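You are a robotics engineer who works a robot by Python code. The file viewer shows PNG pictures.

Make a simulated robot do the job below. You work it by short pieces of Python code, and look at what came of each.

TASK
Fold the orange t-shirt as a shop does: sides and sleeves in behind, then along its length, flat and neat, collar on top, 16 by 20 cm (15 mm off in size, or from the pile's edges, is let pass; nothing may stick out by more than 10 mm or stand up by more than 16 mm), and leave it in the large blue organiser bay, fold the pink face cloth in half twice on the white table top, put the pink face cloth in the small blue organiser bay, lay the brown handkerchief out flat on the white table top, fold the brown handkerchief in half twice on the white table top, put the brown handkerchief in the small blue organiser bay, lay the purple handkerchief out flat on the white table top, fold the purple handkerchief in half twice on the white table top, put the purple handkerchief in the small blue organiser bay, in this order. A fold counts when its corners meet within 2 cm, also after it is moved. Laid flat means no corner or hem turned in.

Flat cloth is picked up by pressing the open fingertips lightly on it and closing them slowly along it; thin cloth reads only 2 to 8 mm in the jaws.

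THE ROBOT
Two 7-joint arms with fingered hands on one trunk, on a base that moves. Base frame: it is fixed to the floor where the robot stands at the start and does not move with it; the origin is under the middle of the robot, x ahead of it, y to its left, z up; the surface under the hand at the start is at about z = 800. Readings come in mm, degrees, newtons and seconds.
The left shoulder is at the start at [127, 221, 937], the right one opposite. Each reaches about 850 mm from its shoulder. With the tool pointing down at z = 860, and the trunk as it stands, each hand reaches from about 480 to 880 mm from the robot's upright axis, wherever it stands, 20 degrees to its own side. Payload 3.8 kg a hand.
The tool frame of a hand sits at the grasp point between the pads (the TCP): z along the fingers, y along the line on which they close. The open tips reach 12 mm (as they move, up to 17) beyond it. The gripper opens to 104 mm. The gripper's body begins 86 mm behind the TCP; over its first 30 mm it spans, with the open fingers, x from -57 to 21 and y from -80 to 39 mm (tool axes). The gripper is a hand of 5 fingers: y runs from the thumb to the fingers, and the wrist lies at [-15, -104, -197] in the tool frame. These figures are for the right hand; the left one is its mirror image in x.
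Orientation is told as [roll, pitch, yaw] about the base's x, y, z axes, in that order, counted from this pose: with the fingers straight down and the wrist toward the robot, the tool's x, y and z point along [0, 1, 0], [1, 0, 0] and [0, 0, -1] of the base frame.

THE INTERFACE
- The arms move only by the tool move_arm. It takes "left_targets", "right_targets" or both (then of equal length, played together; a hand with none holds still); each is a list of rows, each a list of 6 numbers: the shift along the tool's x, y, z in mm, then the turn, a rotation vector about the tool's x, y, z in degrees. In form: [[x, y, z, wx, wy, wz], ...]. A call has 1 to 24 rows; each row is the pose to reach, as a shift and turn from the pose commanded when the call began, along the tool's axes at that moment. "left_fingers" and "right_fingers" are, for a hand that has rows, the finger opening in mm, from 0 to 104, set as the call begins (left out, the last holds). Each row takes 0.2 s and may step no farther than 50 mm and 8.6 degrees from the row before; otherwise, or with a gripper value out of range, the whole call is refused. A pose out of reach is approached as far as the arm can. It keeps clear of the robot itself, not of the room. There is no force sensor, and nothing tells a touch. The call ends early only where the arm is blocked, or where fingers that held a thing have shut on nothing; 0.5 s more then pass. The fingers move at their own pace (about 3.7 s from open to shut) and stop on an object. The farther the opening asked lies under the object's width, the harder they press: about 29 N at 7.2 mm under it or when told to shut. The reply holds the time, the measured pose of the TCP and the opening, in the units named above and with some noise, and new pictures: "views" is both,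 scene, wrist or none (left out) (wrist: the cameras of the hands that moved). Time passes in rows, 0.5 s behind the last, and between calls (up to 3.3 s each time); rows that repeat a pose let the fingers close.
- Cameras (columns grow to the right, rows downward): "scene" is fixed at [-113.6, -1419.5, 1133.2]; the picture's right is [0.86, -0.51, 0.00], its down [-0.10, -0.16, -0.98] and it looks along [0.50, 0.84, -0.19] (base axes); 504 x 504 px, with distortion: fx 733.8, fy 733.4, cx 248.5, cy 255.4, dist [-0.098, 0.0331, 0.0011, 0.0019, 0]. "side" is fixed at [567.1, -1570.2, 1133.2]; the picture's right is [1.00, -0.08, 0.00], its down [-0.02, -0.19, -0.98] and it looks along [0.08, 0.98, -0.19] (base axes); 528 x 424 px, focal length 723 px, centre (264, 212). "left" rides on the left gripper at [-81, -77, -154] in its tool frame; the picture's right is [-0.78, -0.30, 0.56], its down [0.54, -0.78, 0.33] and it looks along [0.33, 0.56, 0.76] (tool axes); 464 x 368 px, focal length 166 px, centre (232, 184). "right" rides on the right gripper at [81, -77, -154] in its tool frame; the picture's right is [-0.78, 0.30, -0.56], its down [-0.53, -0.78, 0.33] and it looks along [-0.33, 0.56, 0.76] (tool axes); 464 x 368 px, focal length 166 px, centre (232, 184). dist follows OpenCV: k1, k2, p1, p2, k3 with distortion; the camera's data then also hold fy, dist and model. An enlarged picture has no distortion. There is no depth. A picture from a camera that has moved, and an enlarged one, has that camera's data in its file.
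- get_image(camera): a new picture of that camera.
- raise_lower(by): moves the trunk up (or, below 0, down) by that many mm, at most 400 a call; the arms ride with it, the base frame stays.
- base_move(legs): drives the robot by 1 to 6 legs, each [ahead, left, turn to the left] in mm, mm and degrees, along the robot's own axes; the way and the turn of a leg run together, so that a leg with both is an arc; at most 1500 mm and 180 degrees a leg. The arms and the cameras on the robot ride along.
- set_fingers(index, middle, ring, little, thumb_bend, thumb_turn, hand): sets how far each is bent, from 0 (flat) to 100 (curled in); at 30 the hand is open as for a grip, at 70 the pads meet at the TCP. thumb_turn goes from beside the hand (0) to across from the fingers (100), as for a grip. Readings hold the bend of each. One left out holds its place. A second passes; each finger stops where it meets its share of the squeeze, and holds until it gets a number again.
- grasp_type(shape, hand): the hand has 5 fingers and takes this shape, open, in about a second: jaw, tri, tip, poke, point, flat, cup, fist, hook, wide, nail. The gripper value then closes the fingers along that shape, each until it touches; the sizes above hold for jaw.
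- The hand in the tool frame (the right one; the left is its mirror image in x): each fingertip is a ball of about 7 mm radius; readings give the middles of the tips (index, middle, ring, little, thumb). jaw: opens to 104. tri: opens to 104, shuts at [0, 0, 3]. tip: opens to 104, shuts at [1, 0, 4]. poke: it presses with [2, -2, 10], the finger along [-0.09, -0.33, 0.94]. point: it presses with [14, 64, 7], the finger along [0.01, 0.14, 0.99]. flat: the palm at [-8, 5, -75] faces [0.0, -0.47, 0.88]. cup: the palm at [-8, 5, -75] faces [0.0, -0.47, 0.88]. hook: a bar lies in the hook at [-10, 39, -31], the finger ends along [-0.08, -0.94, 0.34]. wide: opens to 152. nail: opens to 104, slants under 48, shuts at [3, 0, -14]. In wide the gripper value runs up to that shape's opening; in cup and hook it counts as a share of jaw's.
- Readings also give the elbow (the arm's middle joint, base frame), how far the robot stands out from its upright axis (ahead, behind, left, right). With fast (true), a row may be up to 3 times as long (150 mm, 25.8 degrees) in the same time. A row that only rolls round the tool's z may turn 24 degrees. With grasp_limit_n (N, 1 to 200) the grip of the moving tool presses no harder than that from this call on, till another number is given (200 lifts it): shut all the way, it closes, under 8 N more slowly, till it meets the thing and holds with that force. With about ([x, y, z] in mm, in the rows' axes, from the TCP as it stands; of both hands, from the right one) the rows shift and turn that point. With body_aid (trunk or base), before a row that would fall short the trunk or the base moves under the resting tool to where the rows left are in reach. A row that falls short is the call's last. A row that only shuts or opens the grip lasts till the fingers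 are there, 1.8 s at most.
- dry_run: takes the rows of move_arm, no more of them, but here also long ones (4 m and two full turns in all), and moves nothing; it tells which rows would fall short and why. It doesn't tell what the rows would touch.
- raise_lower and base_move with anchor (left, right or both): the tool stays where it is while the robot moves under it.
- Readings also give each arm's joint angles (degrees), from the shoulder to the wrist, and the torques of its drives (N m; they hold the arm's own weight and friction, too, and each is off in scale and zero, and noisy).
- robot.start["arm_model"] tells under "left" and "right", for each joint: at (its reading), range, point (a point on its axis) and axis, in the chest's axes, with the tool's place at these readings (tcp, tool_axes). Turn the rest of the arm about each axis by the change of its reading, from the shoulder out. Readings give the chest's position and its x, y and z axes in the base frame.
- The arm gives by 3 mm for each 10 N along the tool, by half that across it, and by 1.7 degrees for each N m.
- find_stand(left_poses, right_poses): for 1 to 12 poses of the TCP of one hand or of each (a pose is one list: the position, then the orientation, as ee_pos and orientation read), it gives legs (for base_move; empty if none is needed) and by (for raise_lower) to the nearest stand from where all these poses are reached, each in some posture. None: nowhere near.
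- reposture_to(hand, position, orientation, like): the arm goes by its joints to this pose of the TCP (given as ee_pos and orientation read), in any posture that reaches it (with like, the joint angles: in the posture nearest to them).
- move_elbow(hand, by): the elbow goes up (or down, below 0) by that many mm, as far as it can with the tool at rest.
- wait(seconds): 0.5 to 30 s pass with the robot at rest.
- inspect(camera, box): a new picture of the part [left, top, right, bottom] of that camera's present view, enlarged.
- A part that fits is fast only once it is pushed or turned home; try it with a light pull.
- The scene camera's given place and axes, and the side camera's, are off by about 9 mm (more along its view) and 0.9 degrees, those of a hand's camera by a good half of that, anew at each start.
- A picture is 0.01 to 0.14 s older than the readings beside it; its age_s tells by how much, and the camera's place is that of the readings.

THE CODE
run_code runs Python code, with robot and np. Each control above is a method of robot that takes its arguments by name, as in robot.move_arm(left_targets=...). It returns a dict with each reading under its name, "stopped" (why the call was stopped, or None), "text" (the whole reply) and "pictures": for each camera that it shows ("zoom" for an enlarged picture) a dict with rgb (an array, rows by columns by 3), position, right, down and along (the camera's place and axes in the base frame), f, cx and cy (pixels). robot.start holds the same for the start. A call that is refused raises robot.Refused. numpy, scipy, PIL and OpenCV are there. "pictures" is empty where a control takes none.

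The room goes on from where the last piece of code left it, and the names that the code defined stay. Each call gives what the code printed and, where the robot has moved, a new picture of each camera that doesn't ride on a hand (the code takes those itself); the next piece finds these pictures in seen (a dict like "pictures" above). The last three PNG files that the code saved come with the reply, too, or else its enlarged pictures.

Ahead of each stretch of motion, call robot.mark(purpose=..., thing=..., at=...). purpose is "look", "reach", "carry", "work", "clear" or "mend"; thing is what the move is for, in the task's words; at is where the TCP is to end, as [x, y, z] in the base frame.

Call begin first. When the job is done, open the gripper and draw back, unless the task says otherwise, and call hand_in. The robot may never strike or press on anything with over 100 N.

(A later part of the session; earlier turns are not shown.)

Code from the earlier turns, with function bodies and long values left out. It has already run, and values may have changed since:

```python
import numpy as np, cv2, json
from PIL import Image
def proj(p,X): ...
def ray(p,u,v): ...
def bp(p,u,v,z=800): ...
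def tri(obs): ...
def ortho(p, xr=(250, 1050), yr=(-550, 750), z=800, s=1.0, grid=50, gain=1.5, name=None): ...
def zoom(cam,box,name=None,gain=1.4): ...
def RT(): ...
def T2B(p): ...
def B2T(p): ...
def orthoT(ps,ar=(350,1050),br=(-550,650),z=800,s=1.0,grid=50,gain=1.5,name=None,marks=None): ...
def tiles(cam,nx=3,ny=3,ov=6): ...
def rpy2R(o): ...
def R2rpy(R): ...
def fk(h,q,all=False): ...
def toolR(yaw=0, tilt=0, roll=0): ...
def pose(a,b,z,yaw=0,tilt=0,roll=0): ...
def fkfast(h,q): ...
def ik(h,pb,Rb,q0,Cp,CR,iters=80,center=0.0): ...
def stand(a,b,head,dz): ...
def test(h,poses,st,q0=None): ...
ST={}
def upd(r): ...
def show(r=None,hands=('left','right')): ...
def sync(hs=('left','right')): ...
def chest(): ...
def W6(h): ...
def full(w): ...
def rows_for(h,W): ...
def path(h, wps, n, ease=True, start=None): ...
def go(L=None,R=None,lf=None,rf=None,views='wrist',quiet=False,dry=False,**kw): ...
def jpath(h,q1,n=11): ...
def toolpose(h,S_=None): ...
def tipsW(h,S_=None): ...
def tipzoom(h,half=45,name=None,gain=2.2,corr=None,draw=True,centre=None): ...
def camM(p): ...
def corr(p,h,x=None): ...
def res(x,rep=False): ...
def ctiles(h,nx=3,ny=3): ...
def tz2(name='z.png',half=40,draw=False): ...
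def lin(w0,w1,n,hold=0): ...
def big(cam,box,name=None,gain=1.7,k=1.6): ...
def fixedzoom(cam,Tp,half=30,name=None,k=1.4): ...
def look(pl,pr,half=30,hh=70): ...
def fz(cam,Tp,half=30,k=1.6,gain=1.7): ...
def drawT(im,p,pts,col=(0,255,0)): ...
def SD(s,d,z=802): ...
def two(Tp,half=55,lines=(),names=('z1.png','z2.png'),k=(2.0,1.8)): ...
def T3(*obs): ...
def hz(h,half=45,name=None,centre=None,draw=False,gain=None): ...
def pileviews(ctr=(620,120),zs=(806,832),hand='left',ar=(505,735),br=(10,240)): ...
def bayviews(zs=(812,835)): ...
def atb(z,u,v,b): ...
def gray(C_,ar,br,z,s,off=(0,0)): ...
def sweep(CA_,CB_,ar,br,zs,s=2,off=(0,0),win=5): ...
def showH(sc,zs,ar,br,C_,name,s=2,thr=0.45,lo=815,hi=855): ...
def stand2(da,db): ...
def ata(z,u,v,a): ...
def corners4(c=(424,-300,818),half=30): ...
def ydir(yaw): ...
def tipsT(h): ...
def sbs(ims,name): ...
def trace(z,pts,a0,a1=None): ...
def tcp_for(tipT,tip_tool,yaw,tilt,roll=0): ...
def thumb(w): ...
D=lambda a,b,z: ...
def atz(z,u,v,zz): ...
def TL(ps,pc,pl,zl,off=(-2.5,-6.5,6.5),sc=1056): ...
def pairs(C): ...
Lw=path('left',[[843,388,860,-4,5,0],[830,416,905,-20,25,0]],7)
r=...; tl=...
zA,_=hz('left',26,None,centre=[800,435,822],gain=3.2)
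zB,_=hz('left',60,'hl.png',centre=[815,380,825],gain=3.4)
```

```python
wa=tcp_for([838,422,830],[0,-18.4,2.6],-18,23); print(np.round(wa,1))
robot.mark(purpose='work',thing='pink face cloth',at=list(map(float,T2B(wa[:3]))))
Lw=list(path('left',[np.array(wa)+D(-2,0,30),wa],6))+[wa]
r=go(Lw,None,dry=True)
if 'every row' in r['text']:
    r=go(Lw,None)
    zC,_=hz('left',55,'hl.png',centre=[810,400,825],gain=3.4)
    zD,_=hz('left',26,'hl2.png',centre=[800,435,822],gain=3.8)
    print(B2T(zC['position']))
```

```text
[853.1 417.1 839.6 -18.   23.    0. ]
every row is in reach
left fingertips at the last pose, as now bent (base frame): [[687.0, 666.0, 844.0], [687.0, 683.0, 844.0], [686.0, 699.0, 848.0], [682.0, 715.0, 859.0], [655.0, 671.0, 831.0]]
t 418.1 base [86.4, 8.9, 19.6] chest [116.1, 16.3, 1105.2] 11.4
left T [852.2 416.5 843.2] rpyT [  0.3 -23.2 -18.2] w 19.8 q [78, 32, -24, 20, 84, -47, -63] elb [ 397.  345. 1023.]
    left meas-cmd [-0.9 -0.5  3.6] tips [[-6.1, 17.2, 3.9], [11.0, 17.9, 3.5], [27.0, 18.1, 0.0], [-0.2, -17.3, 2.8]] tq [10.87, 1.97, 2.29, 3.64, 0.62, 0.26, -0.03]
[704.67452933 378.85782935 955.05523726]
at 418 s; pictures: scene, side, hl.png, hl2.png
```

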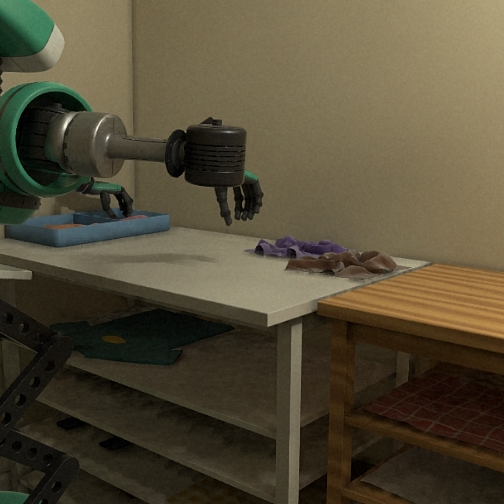

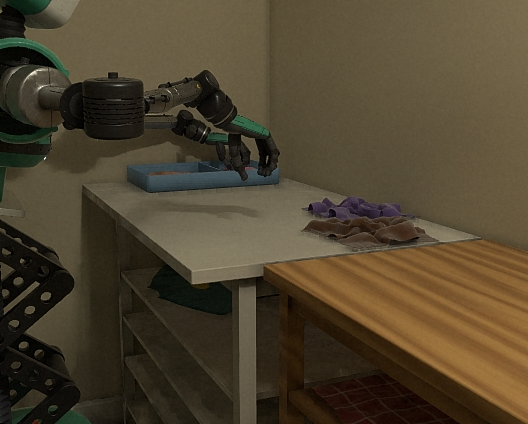

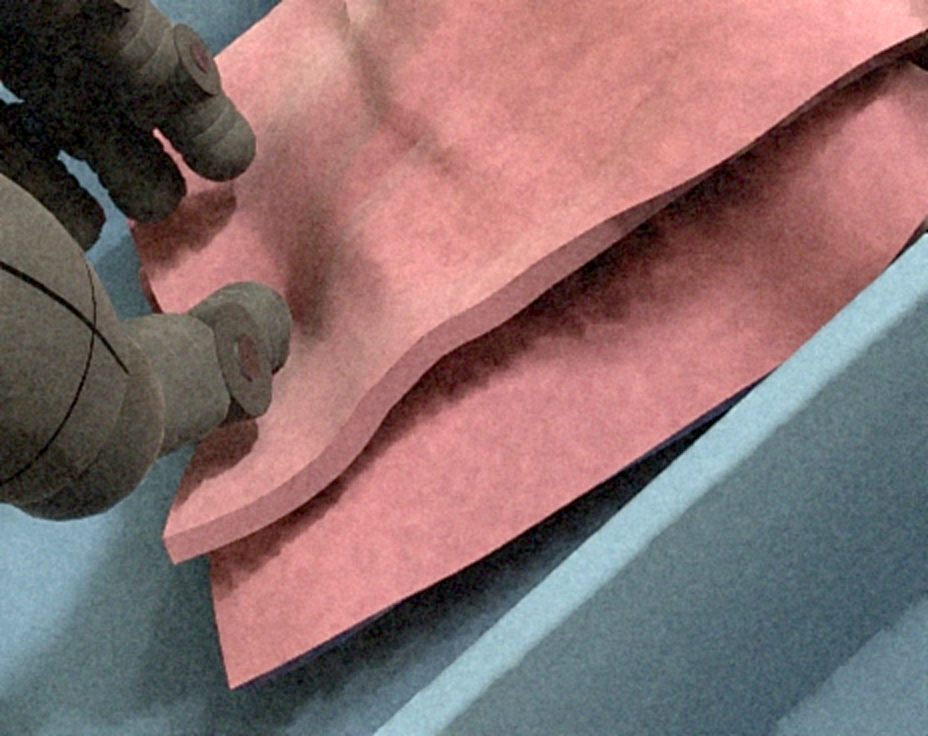

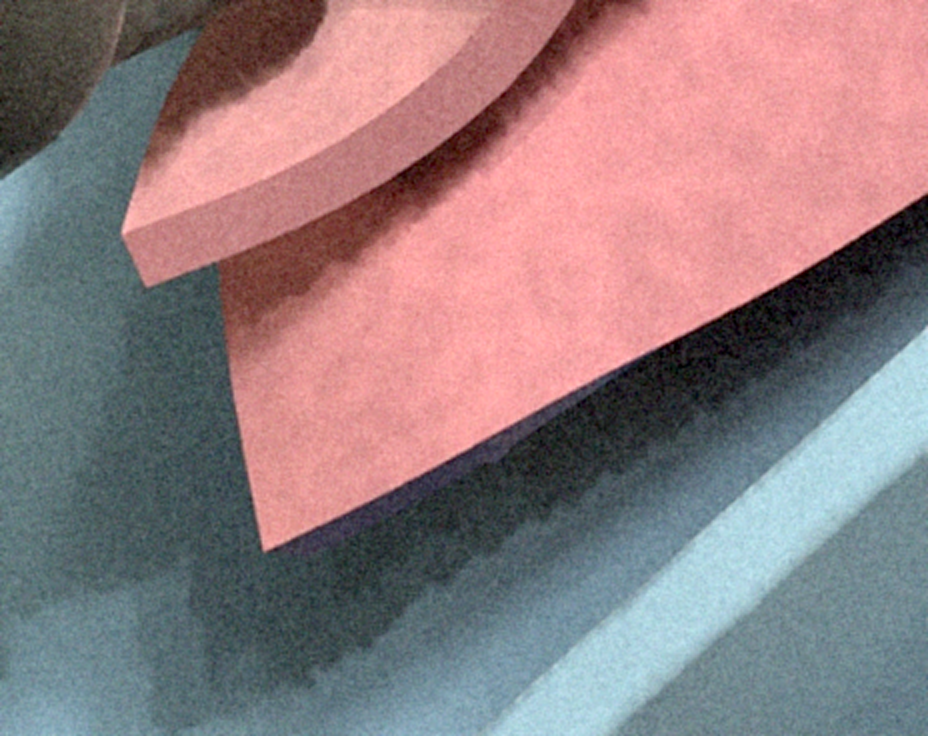

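```python
T3((zA,390/2,571/2),(zD,265/2,550/2))
for zz in (814,818,822,826,830): print(zz,atz(zA,390/2,571/2,zz),atz(zD,265/2,550/2,zz),'| C4',atz(zA,348/2,430/2,zz+8),atz(zD,135/2,260/2,zz+8))
hz('left',14,'hl2.png',centre=[790,432,820],gain=7)
hz('left',22,'hl.png',centre=[850,440,825],gain=5)
```

```text
[781.  439.2 846.7] [array([ -4.3, -21.1]), array([ 3.1, 29. ])]
814 [798.1 451.  814. ] [807.6 456.4 814. ] | C4 [804.7 445.6 822. ] [827.3 454.5 822. ]
818 [795.7 449.7 818. ] [804.7 454.2 818. ] | C4 [802.  444.3 826. ] [823.6 452.2 826. ]
822 [793.3 448.3 822. ] [801.8 452.  822. ] | C4 [799.4 443.1 830. ] [819.9 449.9 830. ]
826 [790.8 447.  826. ] [798.9 449.8 826. ] | C4 [796.7 441.8 834. ] [816.2 447.6 834. ]
830 [788.4 445.7 830. ] [796.  447.6 830. ] | C4 [794.1 440.5 838. ] [812.5 445.4 838. ]
at 418 s; pictures: hl2.png, hl.png
```

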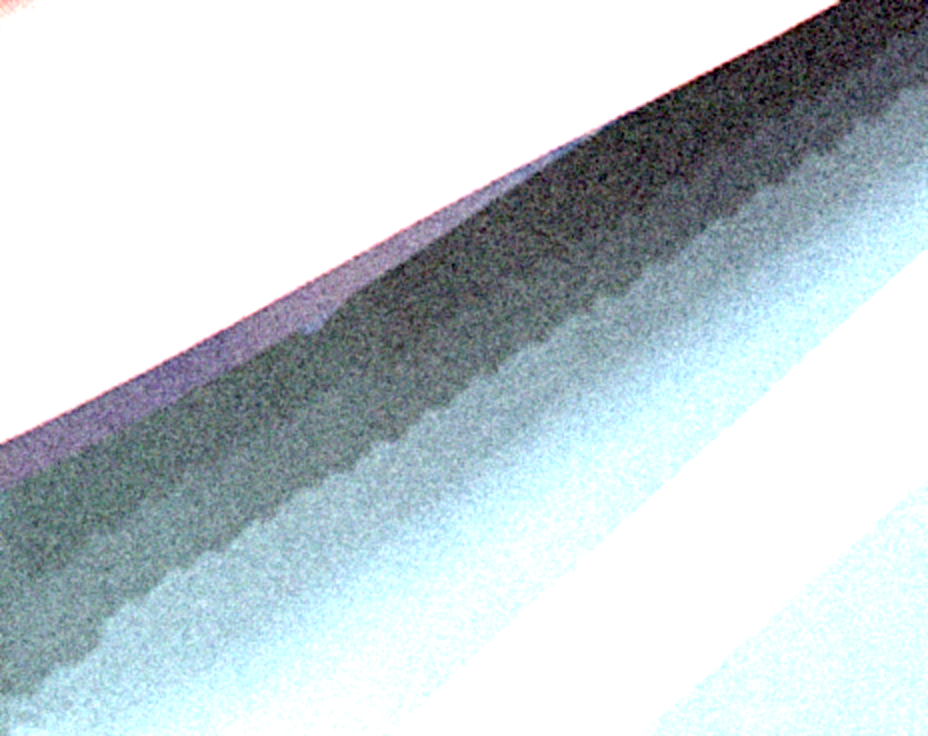

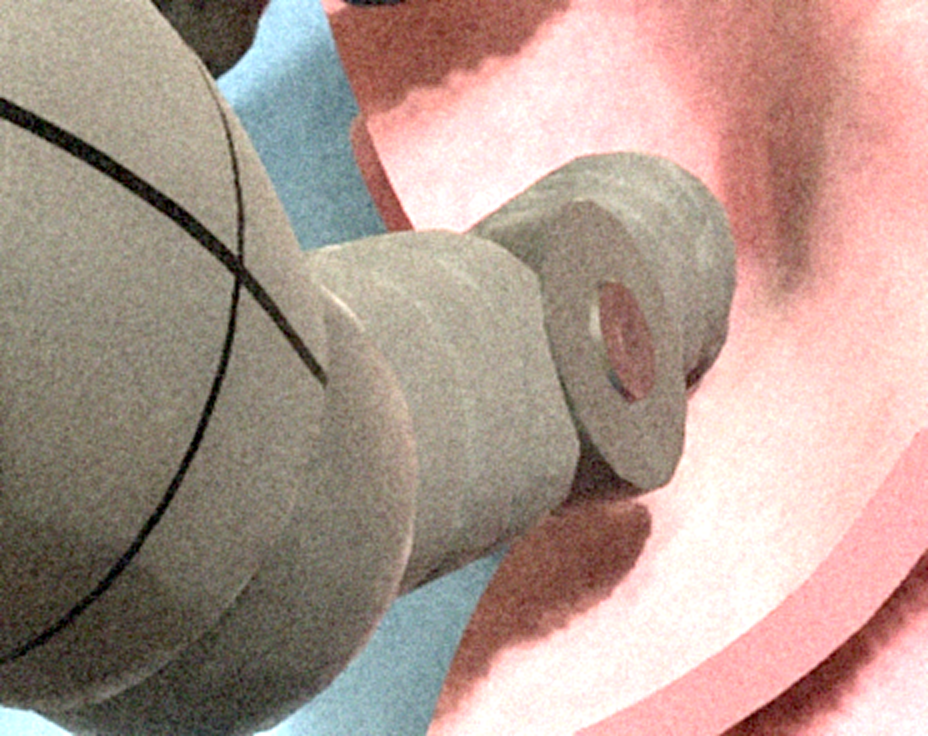

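```python
zE,_=hz('left',14,None,centre=[790,432,820],gain=7)
for zz in (812,815,818,821,824): print(zz,atz(zE,310/2,330/2,zz),atz(zE,610/2,125/2,zz))
# average several frames to cut the noise
acc=np.mean([hz('left',16,None,centre=[797,440,822])[0]['rgb'].astype(float) for i in range(6)],0)
zF,_=hz('left',16,None,centre=[797,440,822])
im=np.clip((acc/255)**0.6*255*2.0,0,255).astype(np.uint8); Image.fromarray(cv2.resize(im,None,fx=2,fy=2,interpolation=cv2.INTER_CUBIC)).save('hl.png')
```

```text
812 [802.3 438.9 812. ] [800.4 425.2 812. ]
815 [800.3 437.6 815. ] [798.3 424.2 815. ]
818 [798.2 436.4 818. ] [796.3 423.2 818. ]
821 [796.2 435.1 821. ] [794.3 422.3 821. ]
824 [794.1 433.9 824. ] [792.3 421.3 824. ]
at 418 s; pictures: hl.png
```

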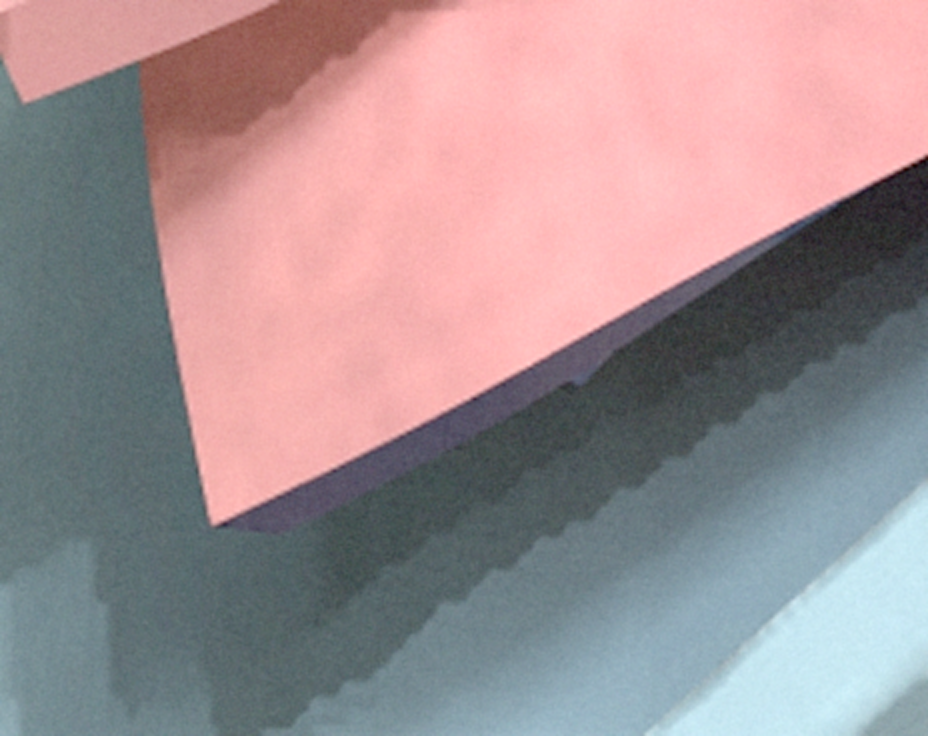

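```python
tr=ctiles('right'); orthoT(tr,(640,1010),(-560,-60),803,2.0,20,1.8,'oR.png')
zs,zc=two([780,-410,812],42)
```

```text
at 418 s; pictures: oR.png, z1.png, z2.png
```

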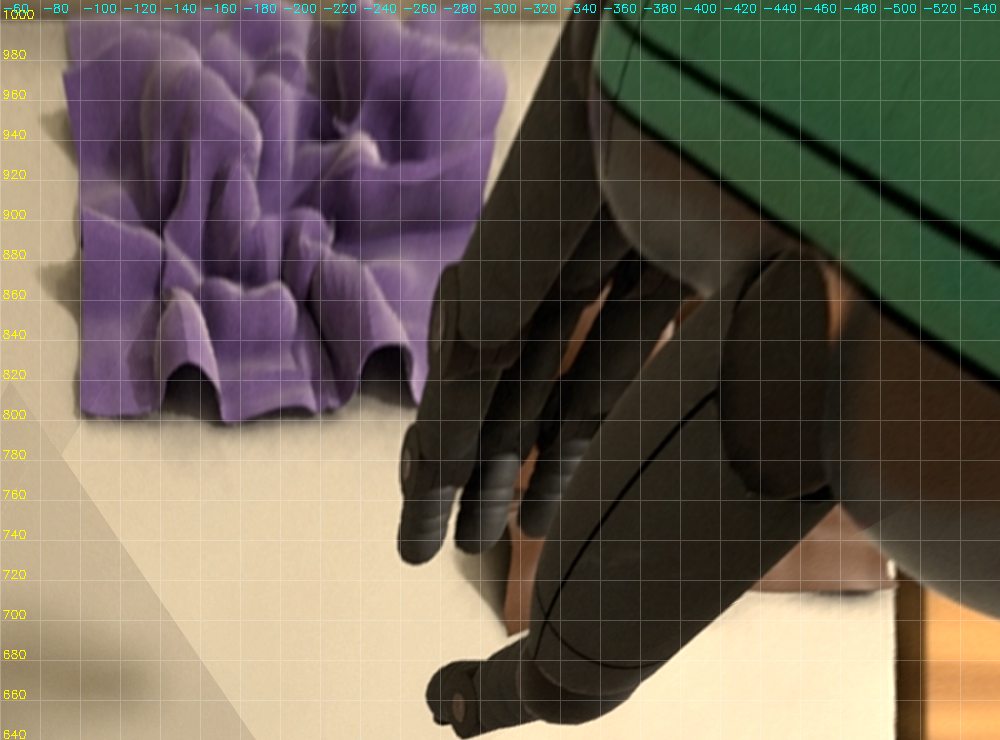

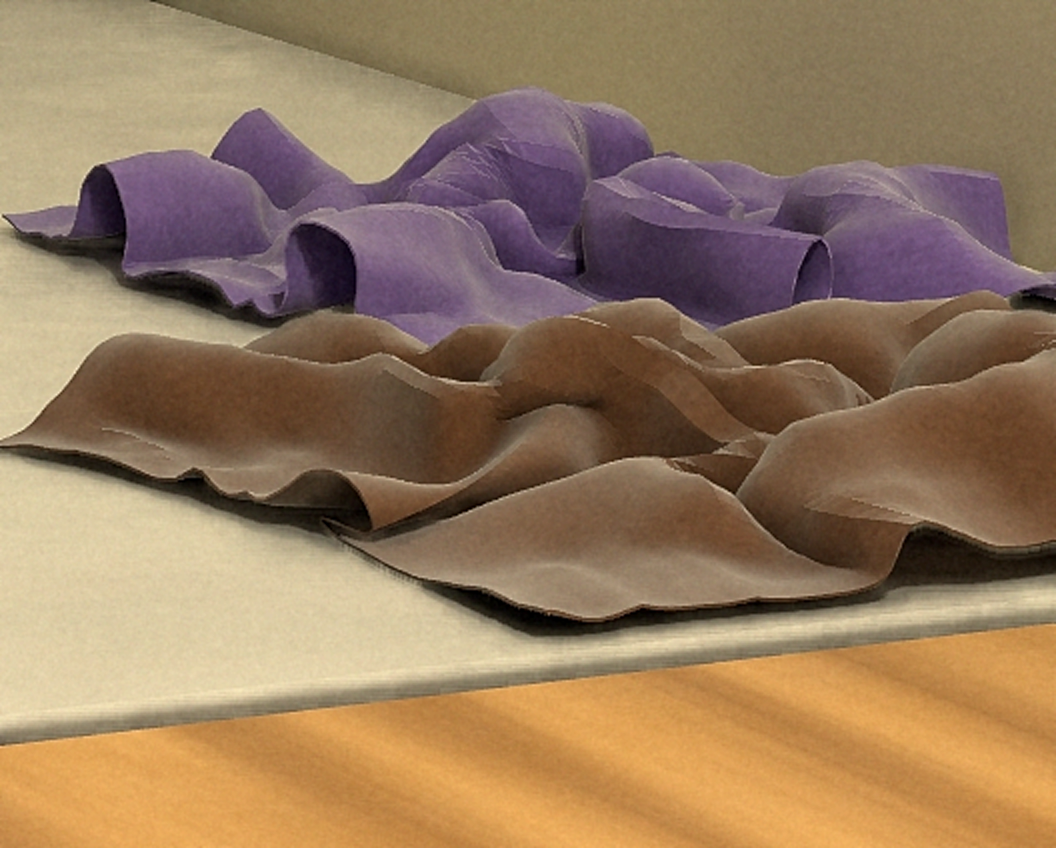

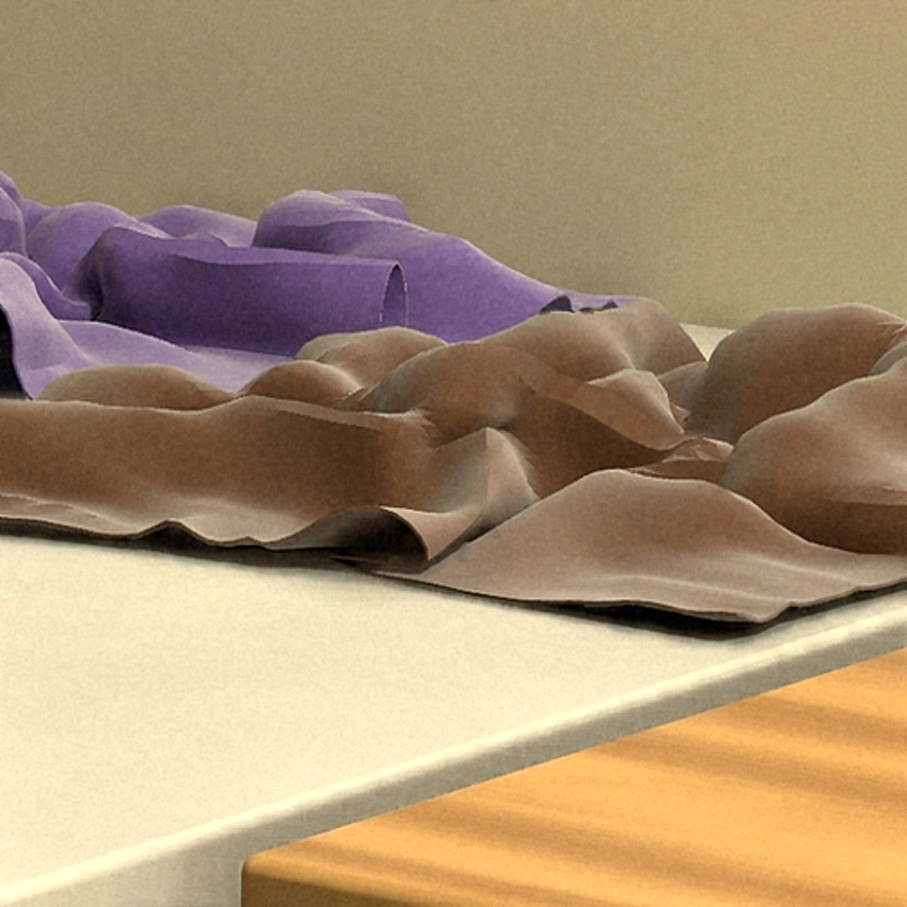

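```python
robot.mark(purpose='clear',thing='pink face cloth',at=list(map(float,T2B([800,385,925]))))
Lw=path('left',[[850,416,865,-18,23,0],[800,380,925,-14,18,0]],6)
r=go(Lw,None,lf=32)
zP,_=hz('left',40,'hl.png',centre=[820,410,825],gain=3.2)
robot.mark(purpose='reach',thing='brown handkerchief',at=list(map(float,T2B([715,-325,850]))))
r=robot.base_move(legs=[[-88,-265,0]]); show(r); sync(); print(r['stopped']); print(B2T(np.r_[ST['robot x, y, heading'][:2],0]))
```

```text
t 420.0 base [86.4, 8.9, 19.5] chest [116.5, 16.8, 1105.1] 11.4
left T [799.3 379.5 926.1] rpyT [  0.2 -17.9 -13.8] w 32.0 q [66, 50, -32, 68, 70, -53, -15] elb [ 328.  415. 1003.]
    left meas-cmd [-0.7 -0.5  1.1] tips [[-5.8, 22.9, 3.7], [11.2, 23.3, 4.0], [27.0, 23.9, 0.4], [-0.9, -24.0, 3.4]] tq [10.36, 4.15, 8.34, 2.93, 0.44, 0.66, 0.0]
t 422.7 base [93.1, -276.0, 19.0] chest [124.5, -267.7, 1105.1] 11.4
left T [715.7 105.2 926.8] rpyT [  0.1 -17.9 -14.2] w 32.0 q [66, 50, -32, 68, 70, -53, -15] elb [ 245.  143. 1003.]
right T [ 538.5 -509.1  915.1] rpyT [-0.1 -8.1  7.7] w 28.6 q [87, 72, -74, 125, 53, -63, 52] elb [ 188. -782. 1075.]
None
[  -1.82903124 -291.27352205    0.        ]
at 423 s; pictures: scene, side, hl.png
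```

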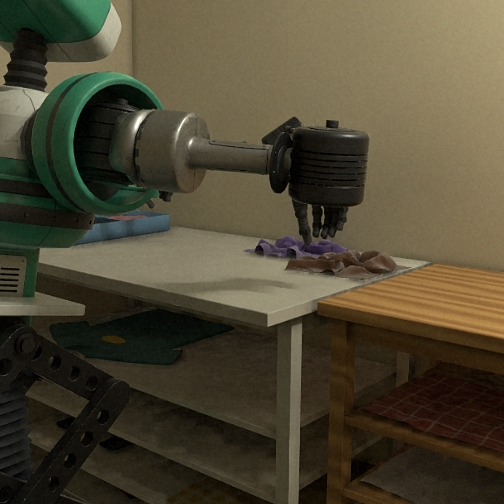

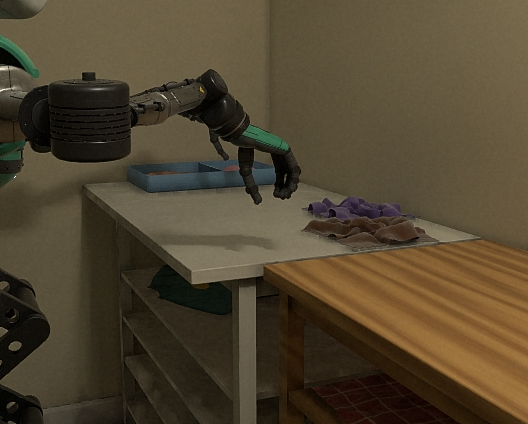

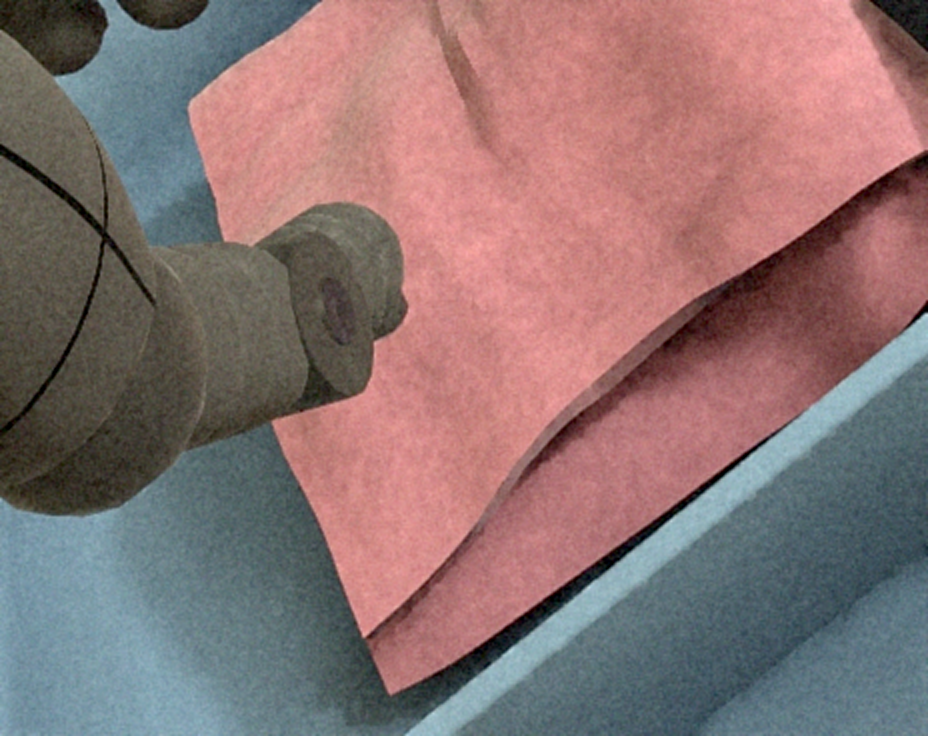

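```python
tr=ctiles('right'); orthoT(tr,(660,960),(-550,-260),802,3.2,10,2.0,'oR.png')
print(W6('left'),W6('right'))
```

```text
[ 7.15747096e+02  1.05207387e+02  9.26800000e+02 -1.42000000e+01
  1.79000000e+01  1.00000000e-01] [ 5.38506631e+02 -5.09054632e+02  9.15100000e+02  7.70000000e+00
  8.10000000e+00 -1.00000000e-01]
at 423 s; pictures: oR.png
```

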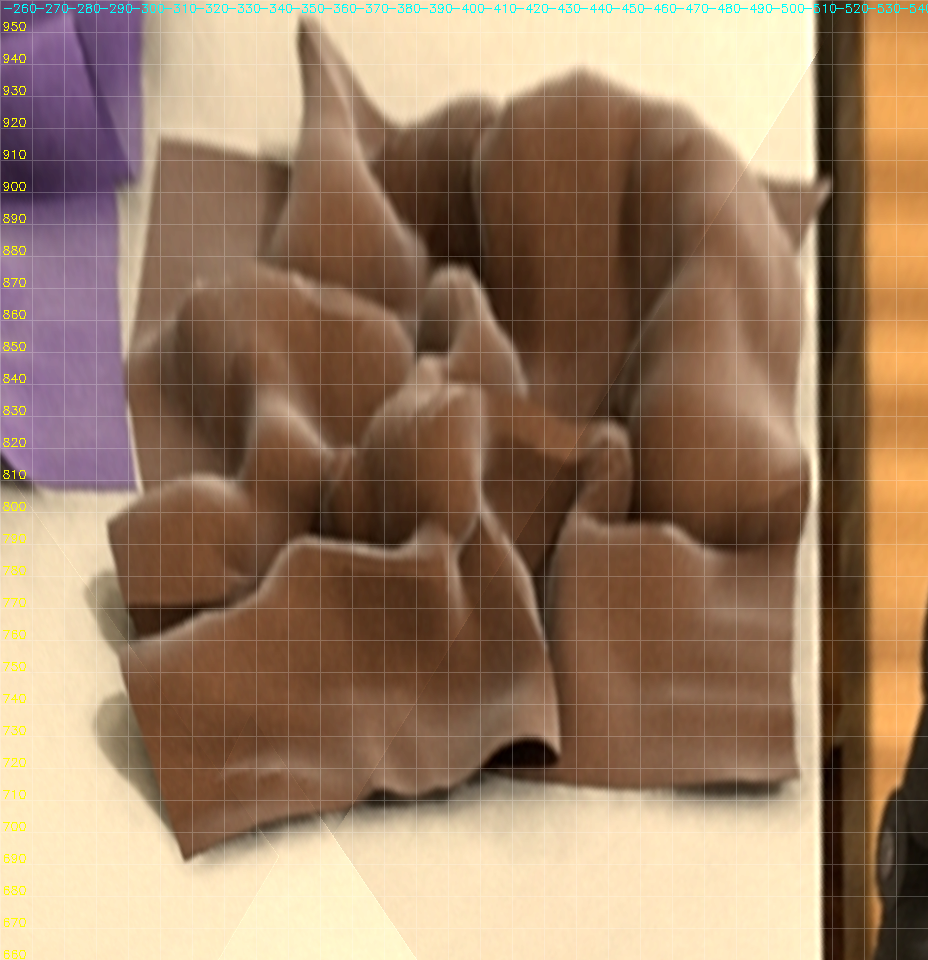

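```python
np.set_printoptions(suppress=True)
wl=tcp_for([701,-324,838],thumb(26),-28,1); wr=tcp_for([723,-501,830],thumb(26),28,1); print(np.round(wl,1),np.round(wr,1))
robot.mark(purpose='reach',thing='brown handkerchief',at=list(map(float,T2B(wl[:3]))))
Lw=path('left',[[700,-100,915,-20,10,0],[712,-300,875,-27,2,0],wl],14)
Rw=path('right',[[620,-505,900,17,5,0],[725,-494,865,27,2,0],wr],14)
r=go(Lw,Rw,dry=True)
if 'every row' in r['text']:
    r=go(Lw,Rw,lf=26,rf=26)
    zl0,_=hz('left',55,None); zr0,_=hz('right',55,None)
    a=orthoT(zl0,(670,770),(-380,-280),807,6.0,10,2.6); b=orthoT(zr0,(690,790),(-540,-440),802,6.0,10,2.2); sbs([a,b],'oL.png')
    print(np.round(tipsT('left'),1)); print(np.round(tipsT('right'),1))
    zs,zc=two([725,-410,815],36)
```

```text
[ 719.1 -334.   841.7  -28.     1.     0. ] [ 741.4 -491.6  833.7   28.     1.     0. ]
every row is in reach
left fingertips at the last pose, as now bent (base frame): [[811.0, -91.0, 838.0], [814.0, -74.0, 838.0], [817.0, -58.0, 842.0], [820.0, -43.0, 854.0], [765.0, -78.0, 838.0]]
right fingertips at the last pose, as now bent (base frame): [[871.0, -203.0, 830.0], [884.0, -214.0, 831.0], [895.0, -226.0, 833.0], [908.0, -235.0, 847.0], [846.0, -239.0, 831.0]]
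t 425.9 base [93.1, -276.0, 19.0] chest [124.8, -266.8, 1104.7] 11.5
left T [ 719.  -333.4  841.1] rpyT [ -0.   -1.1 -27.9] w 24.8 q [81, -1, -54, 43, 44, -60, 8] elb [ 348. -101. 1012.]
right T [ 741.6 -489.9  833.8] rpyT [ 0.1 -1.2 28.2] w 26.6 q [87, 30, -73, 50, 82, -52, -12] elb [ 333. -633. 1040.]
    left meas-cmd [-0.   0.6 -0.6] tips [[-6.2, 20.1, 3.8], [10.6, 19.3, 4.1], [26.7, 21.3, 0.2], [-0.3, -20.8, 3.4]] tq [12.41, -1.07, 4.75, 3.62, -0.28, 0.53, 0.05]
    right meas-cmd [0.2 1.6 0.1] tips [[5.4, 20.1, 4.2], [-10.5, 19.8, 4.2], [-27.0, 20.3, 0.9], [0.6, -21.3, 3.0]] tq [15.7, 2.1, 7.45, 2.39, 0.19, 0.91, 0.04]
[[ 734.  -348.3  837.7]
 [ 741.1 -333.1  837.4]
 [ 750.4 -319.7  841.3]
 [ 758.4 -305.8  853.9]
 [ 700.6 -323.9  837.3]]
[[ 756.8 -475.6  830. ]
 [ 764.1 -489.8  830. ]
 [ 772.3 -504.1  833.3]
 [ 781.6 -517.3  846.4]
 [ 722.6 -499.4  830.4]]
at 426 s; pictures: scene, side, oL.png, z1.png, z2.png
```

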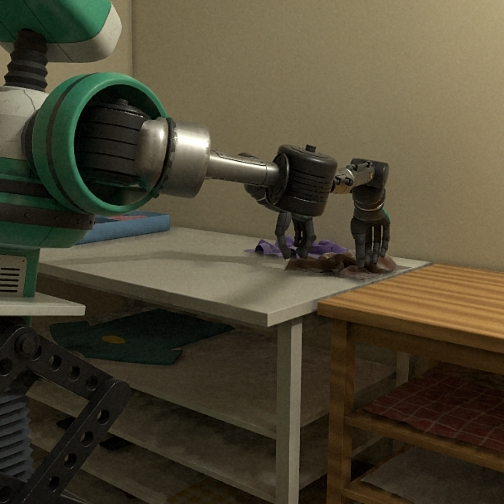

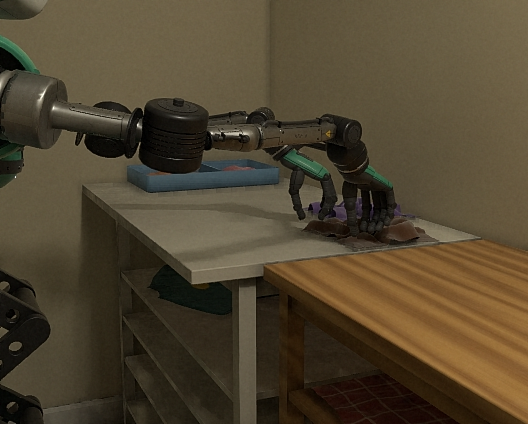

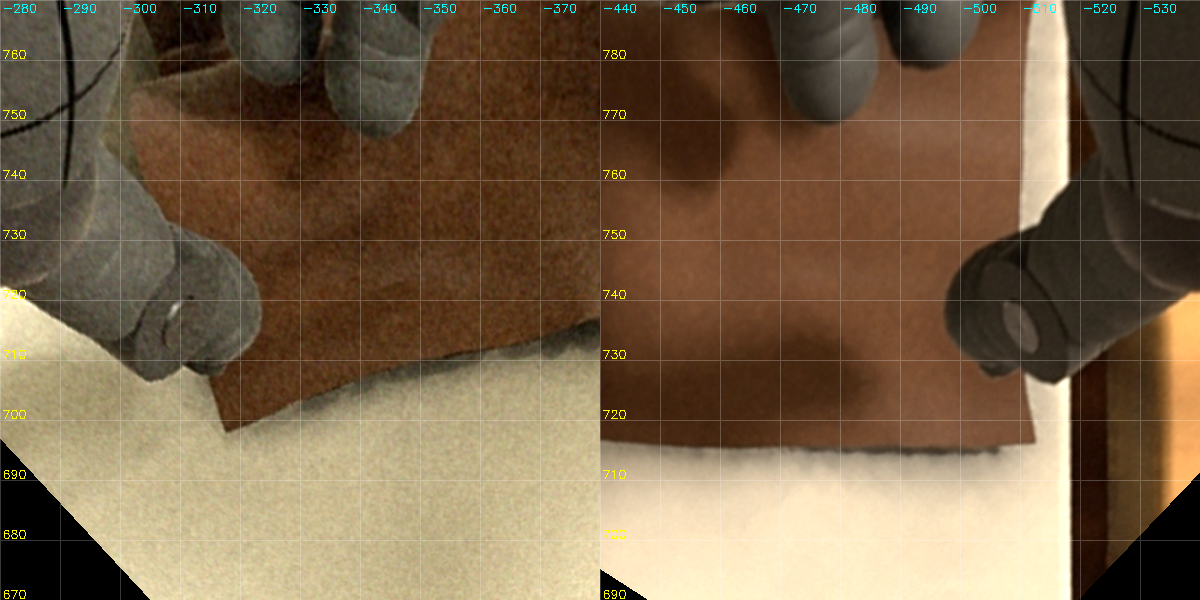

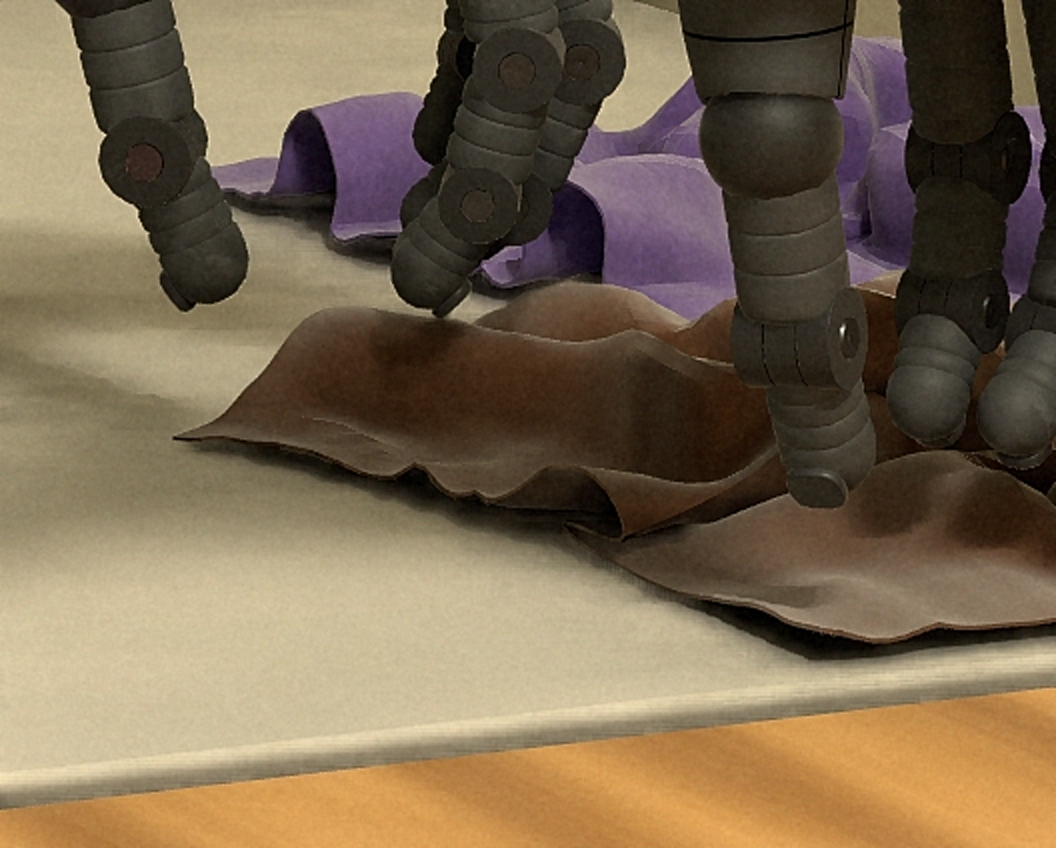

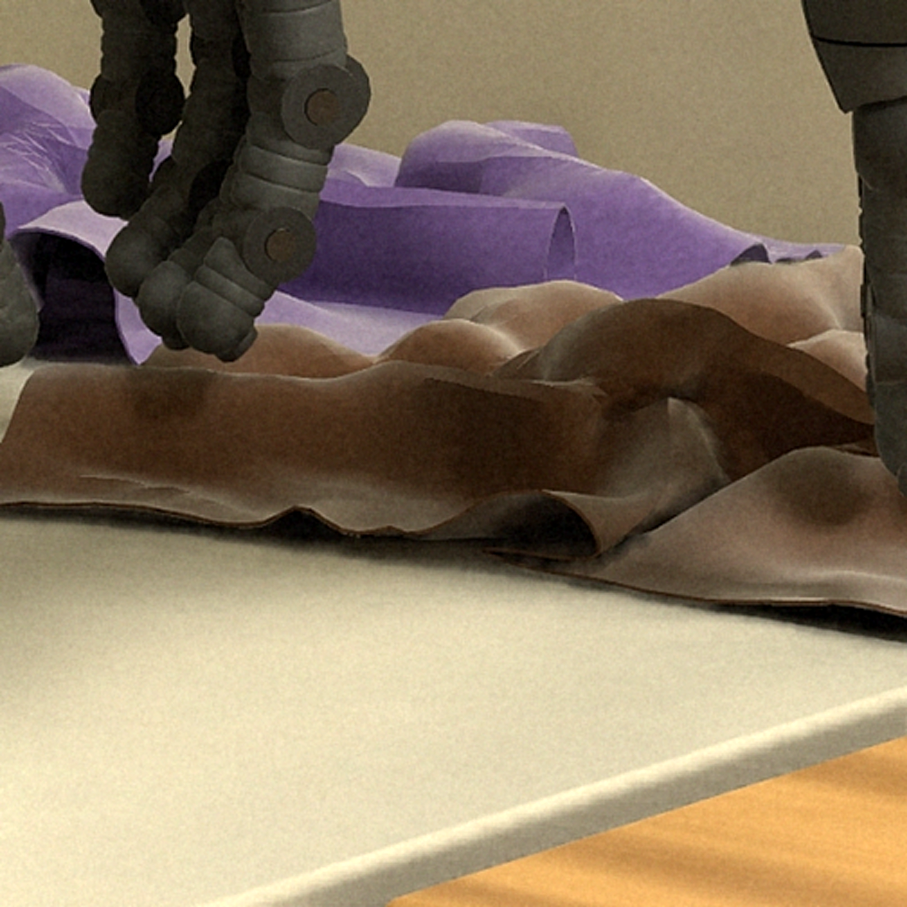

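```python
T3((zs,322,310),(zc,30,368)); T3((zs,630,332),(zc,395,362)); T3((zs,174,437),(zl0,*proj(zl0,T2B([698,-317.5,807]))))
print('index');T3((zs,428,275),(zc,215,318))
print('R hump');T3((zs,940,452),(zc,810,448))
hz('left',50,'hl.png',centre=[735,-335,815])
```

```text
[ 736.4 -308.8  816.2] [array([-0.3, -2.8]), array([0.8, 2.5])]
[ 768.1 -367.   820.4] [array([-0.3, -2.6]), array([0.8, 2.2])]
[ 703.1 -314.6  796. ] [array([-1.3,  0.1]), array([-0.3, -0.5])]
index
[ 736.  -350.3  830.6] [array([-0.3, -3.7]), array([0.9, 3.4])]
R hump
[ 785.6 -443.9  812.4] [array([-0.3, -2.7]), array([0.8, 2.3])]
at 426 s; pictures: hl.png
```

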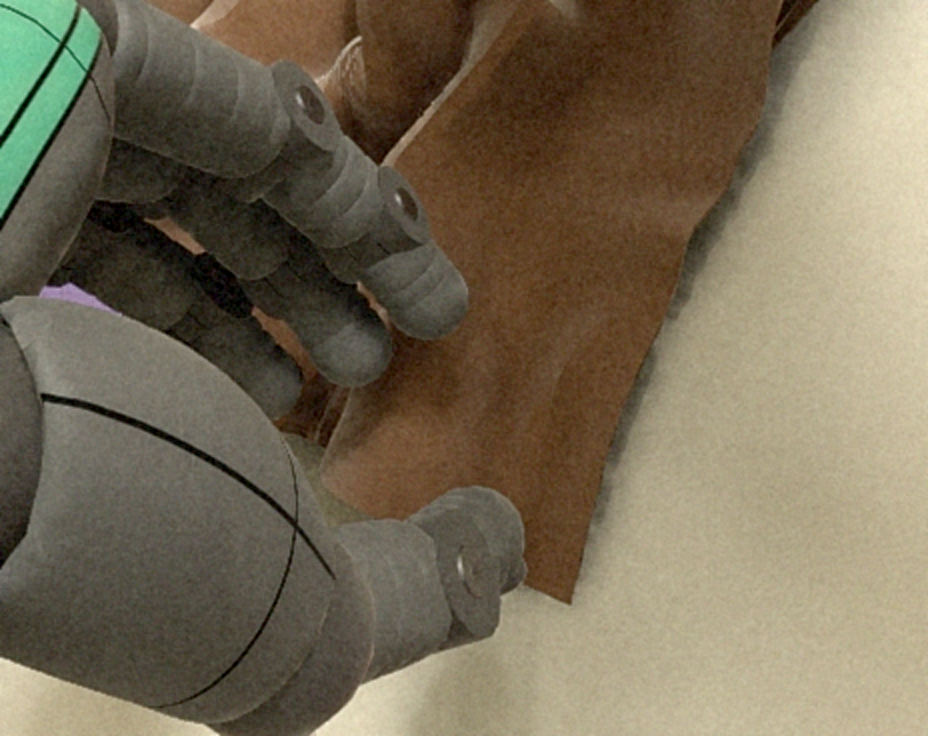

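```python
wl=tcp_for([705,-323,812],thumb(20),-28,1); wr=tcp_for([722.5,-505,805.5],thumb(26),28,1); print(np.round(wl,1),np.round(wr,1))
r=go(lin(W6('left'),wl,4,1),lin(W6('right'),wr,4,1),lf=21)
print(np.round(tipsT('left'),1)); print(np.round(tipsT('right'),1))
hz('left',45,'hl.png'); hz('right',45,'hr.png')
zs,imS=fz('side',[730,-410,812],34,2.0); Image.fromarray(imS).save('z1.png')
```

```text
[ 720.4 -331.5  815.6  -28.     1.     0. ] [ 740.9 -495.6  809.2   28.     1.     0. ]
t 427.3 base [93.1, -276.0, 19.0] chest [123.7, -267.2, 1105.8] 11.4
left T [ 721.  -330.4  815.9] rpyT [  0.   -1.2 -27.8] w 19.0 q [81, -1, -60, 40, 49, -55, 8] elb [ 347. -101. 1013.]
right T [ 741.1 -494.6  810.2] rpyT [ 0.  -1.2 28.1] w 26.6 q [85, 29, -72, 48, 82, -50, -14] elb [ 333. -629. 1030.]
    left meas-cmd [0.6 1.1 0.3] tips [[-5.9, 16.1, 4.5], [11.0, 16.7, 3.5], [27.1, 17.8, -0.1], [-0.3, -17.8, 3.2]] tq [11.82, -1.81, 4.87, 2.44, -0.13, 0.54, -0.02]
    right meas-cmd [0.3 0.9 1. ] tips [[5.4, 20.1, 4.2], [-10.5, 19.8, 4.2], [-27.0, 20.3, 0.9], [0.6, -21.3, 3.0]] tq [14.61, 2.08, 6.8, 2.41, 0.24, 0.65, 0.02]
[[ 732.6 -343.2  811.7]
 [ 741.  -328.5  812.8]
 [ 749.4 -314.8  816.4]
 [ 759.2 -302.2  827.8]
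 [ 705.2 -322.4  812.3]]
[[ 756.4 -480.4  806.4]
 [ 763.6 -494.5  806.4]
 [ 771.8 -508.9  809.7]
 [ 781.1 -522.   822.9]
 [ 722.1 -504.1  806.8]]
at 427 s; pictures: scene, side, hl.png, hr.png, z1.png
```

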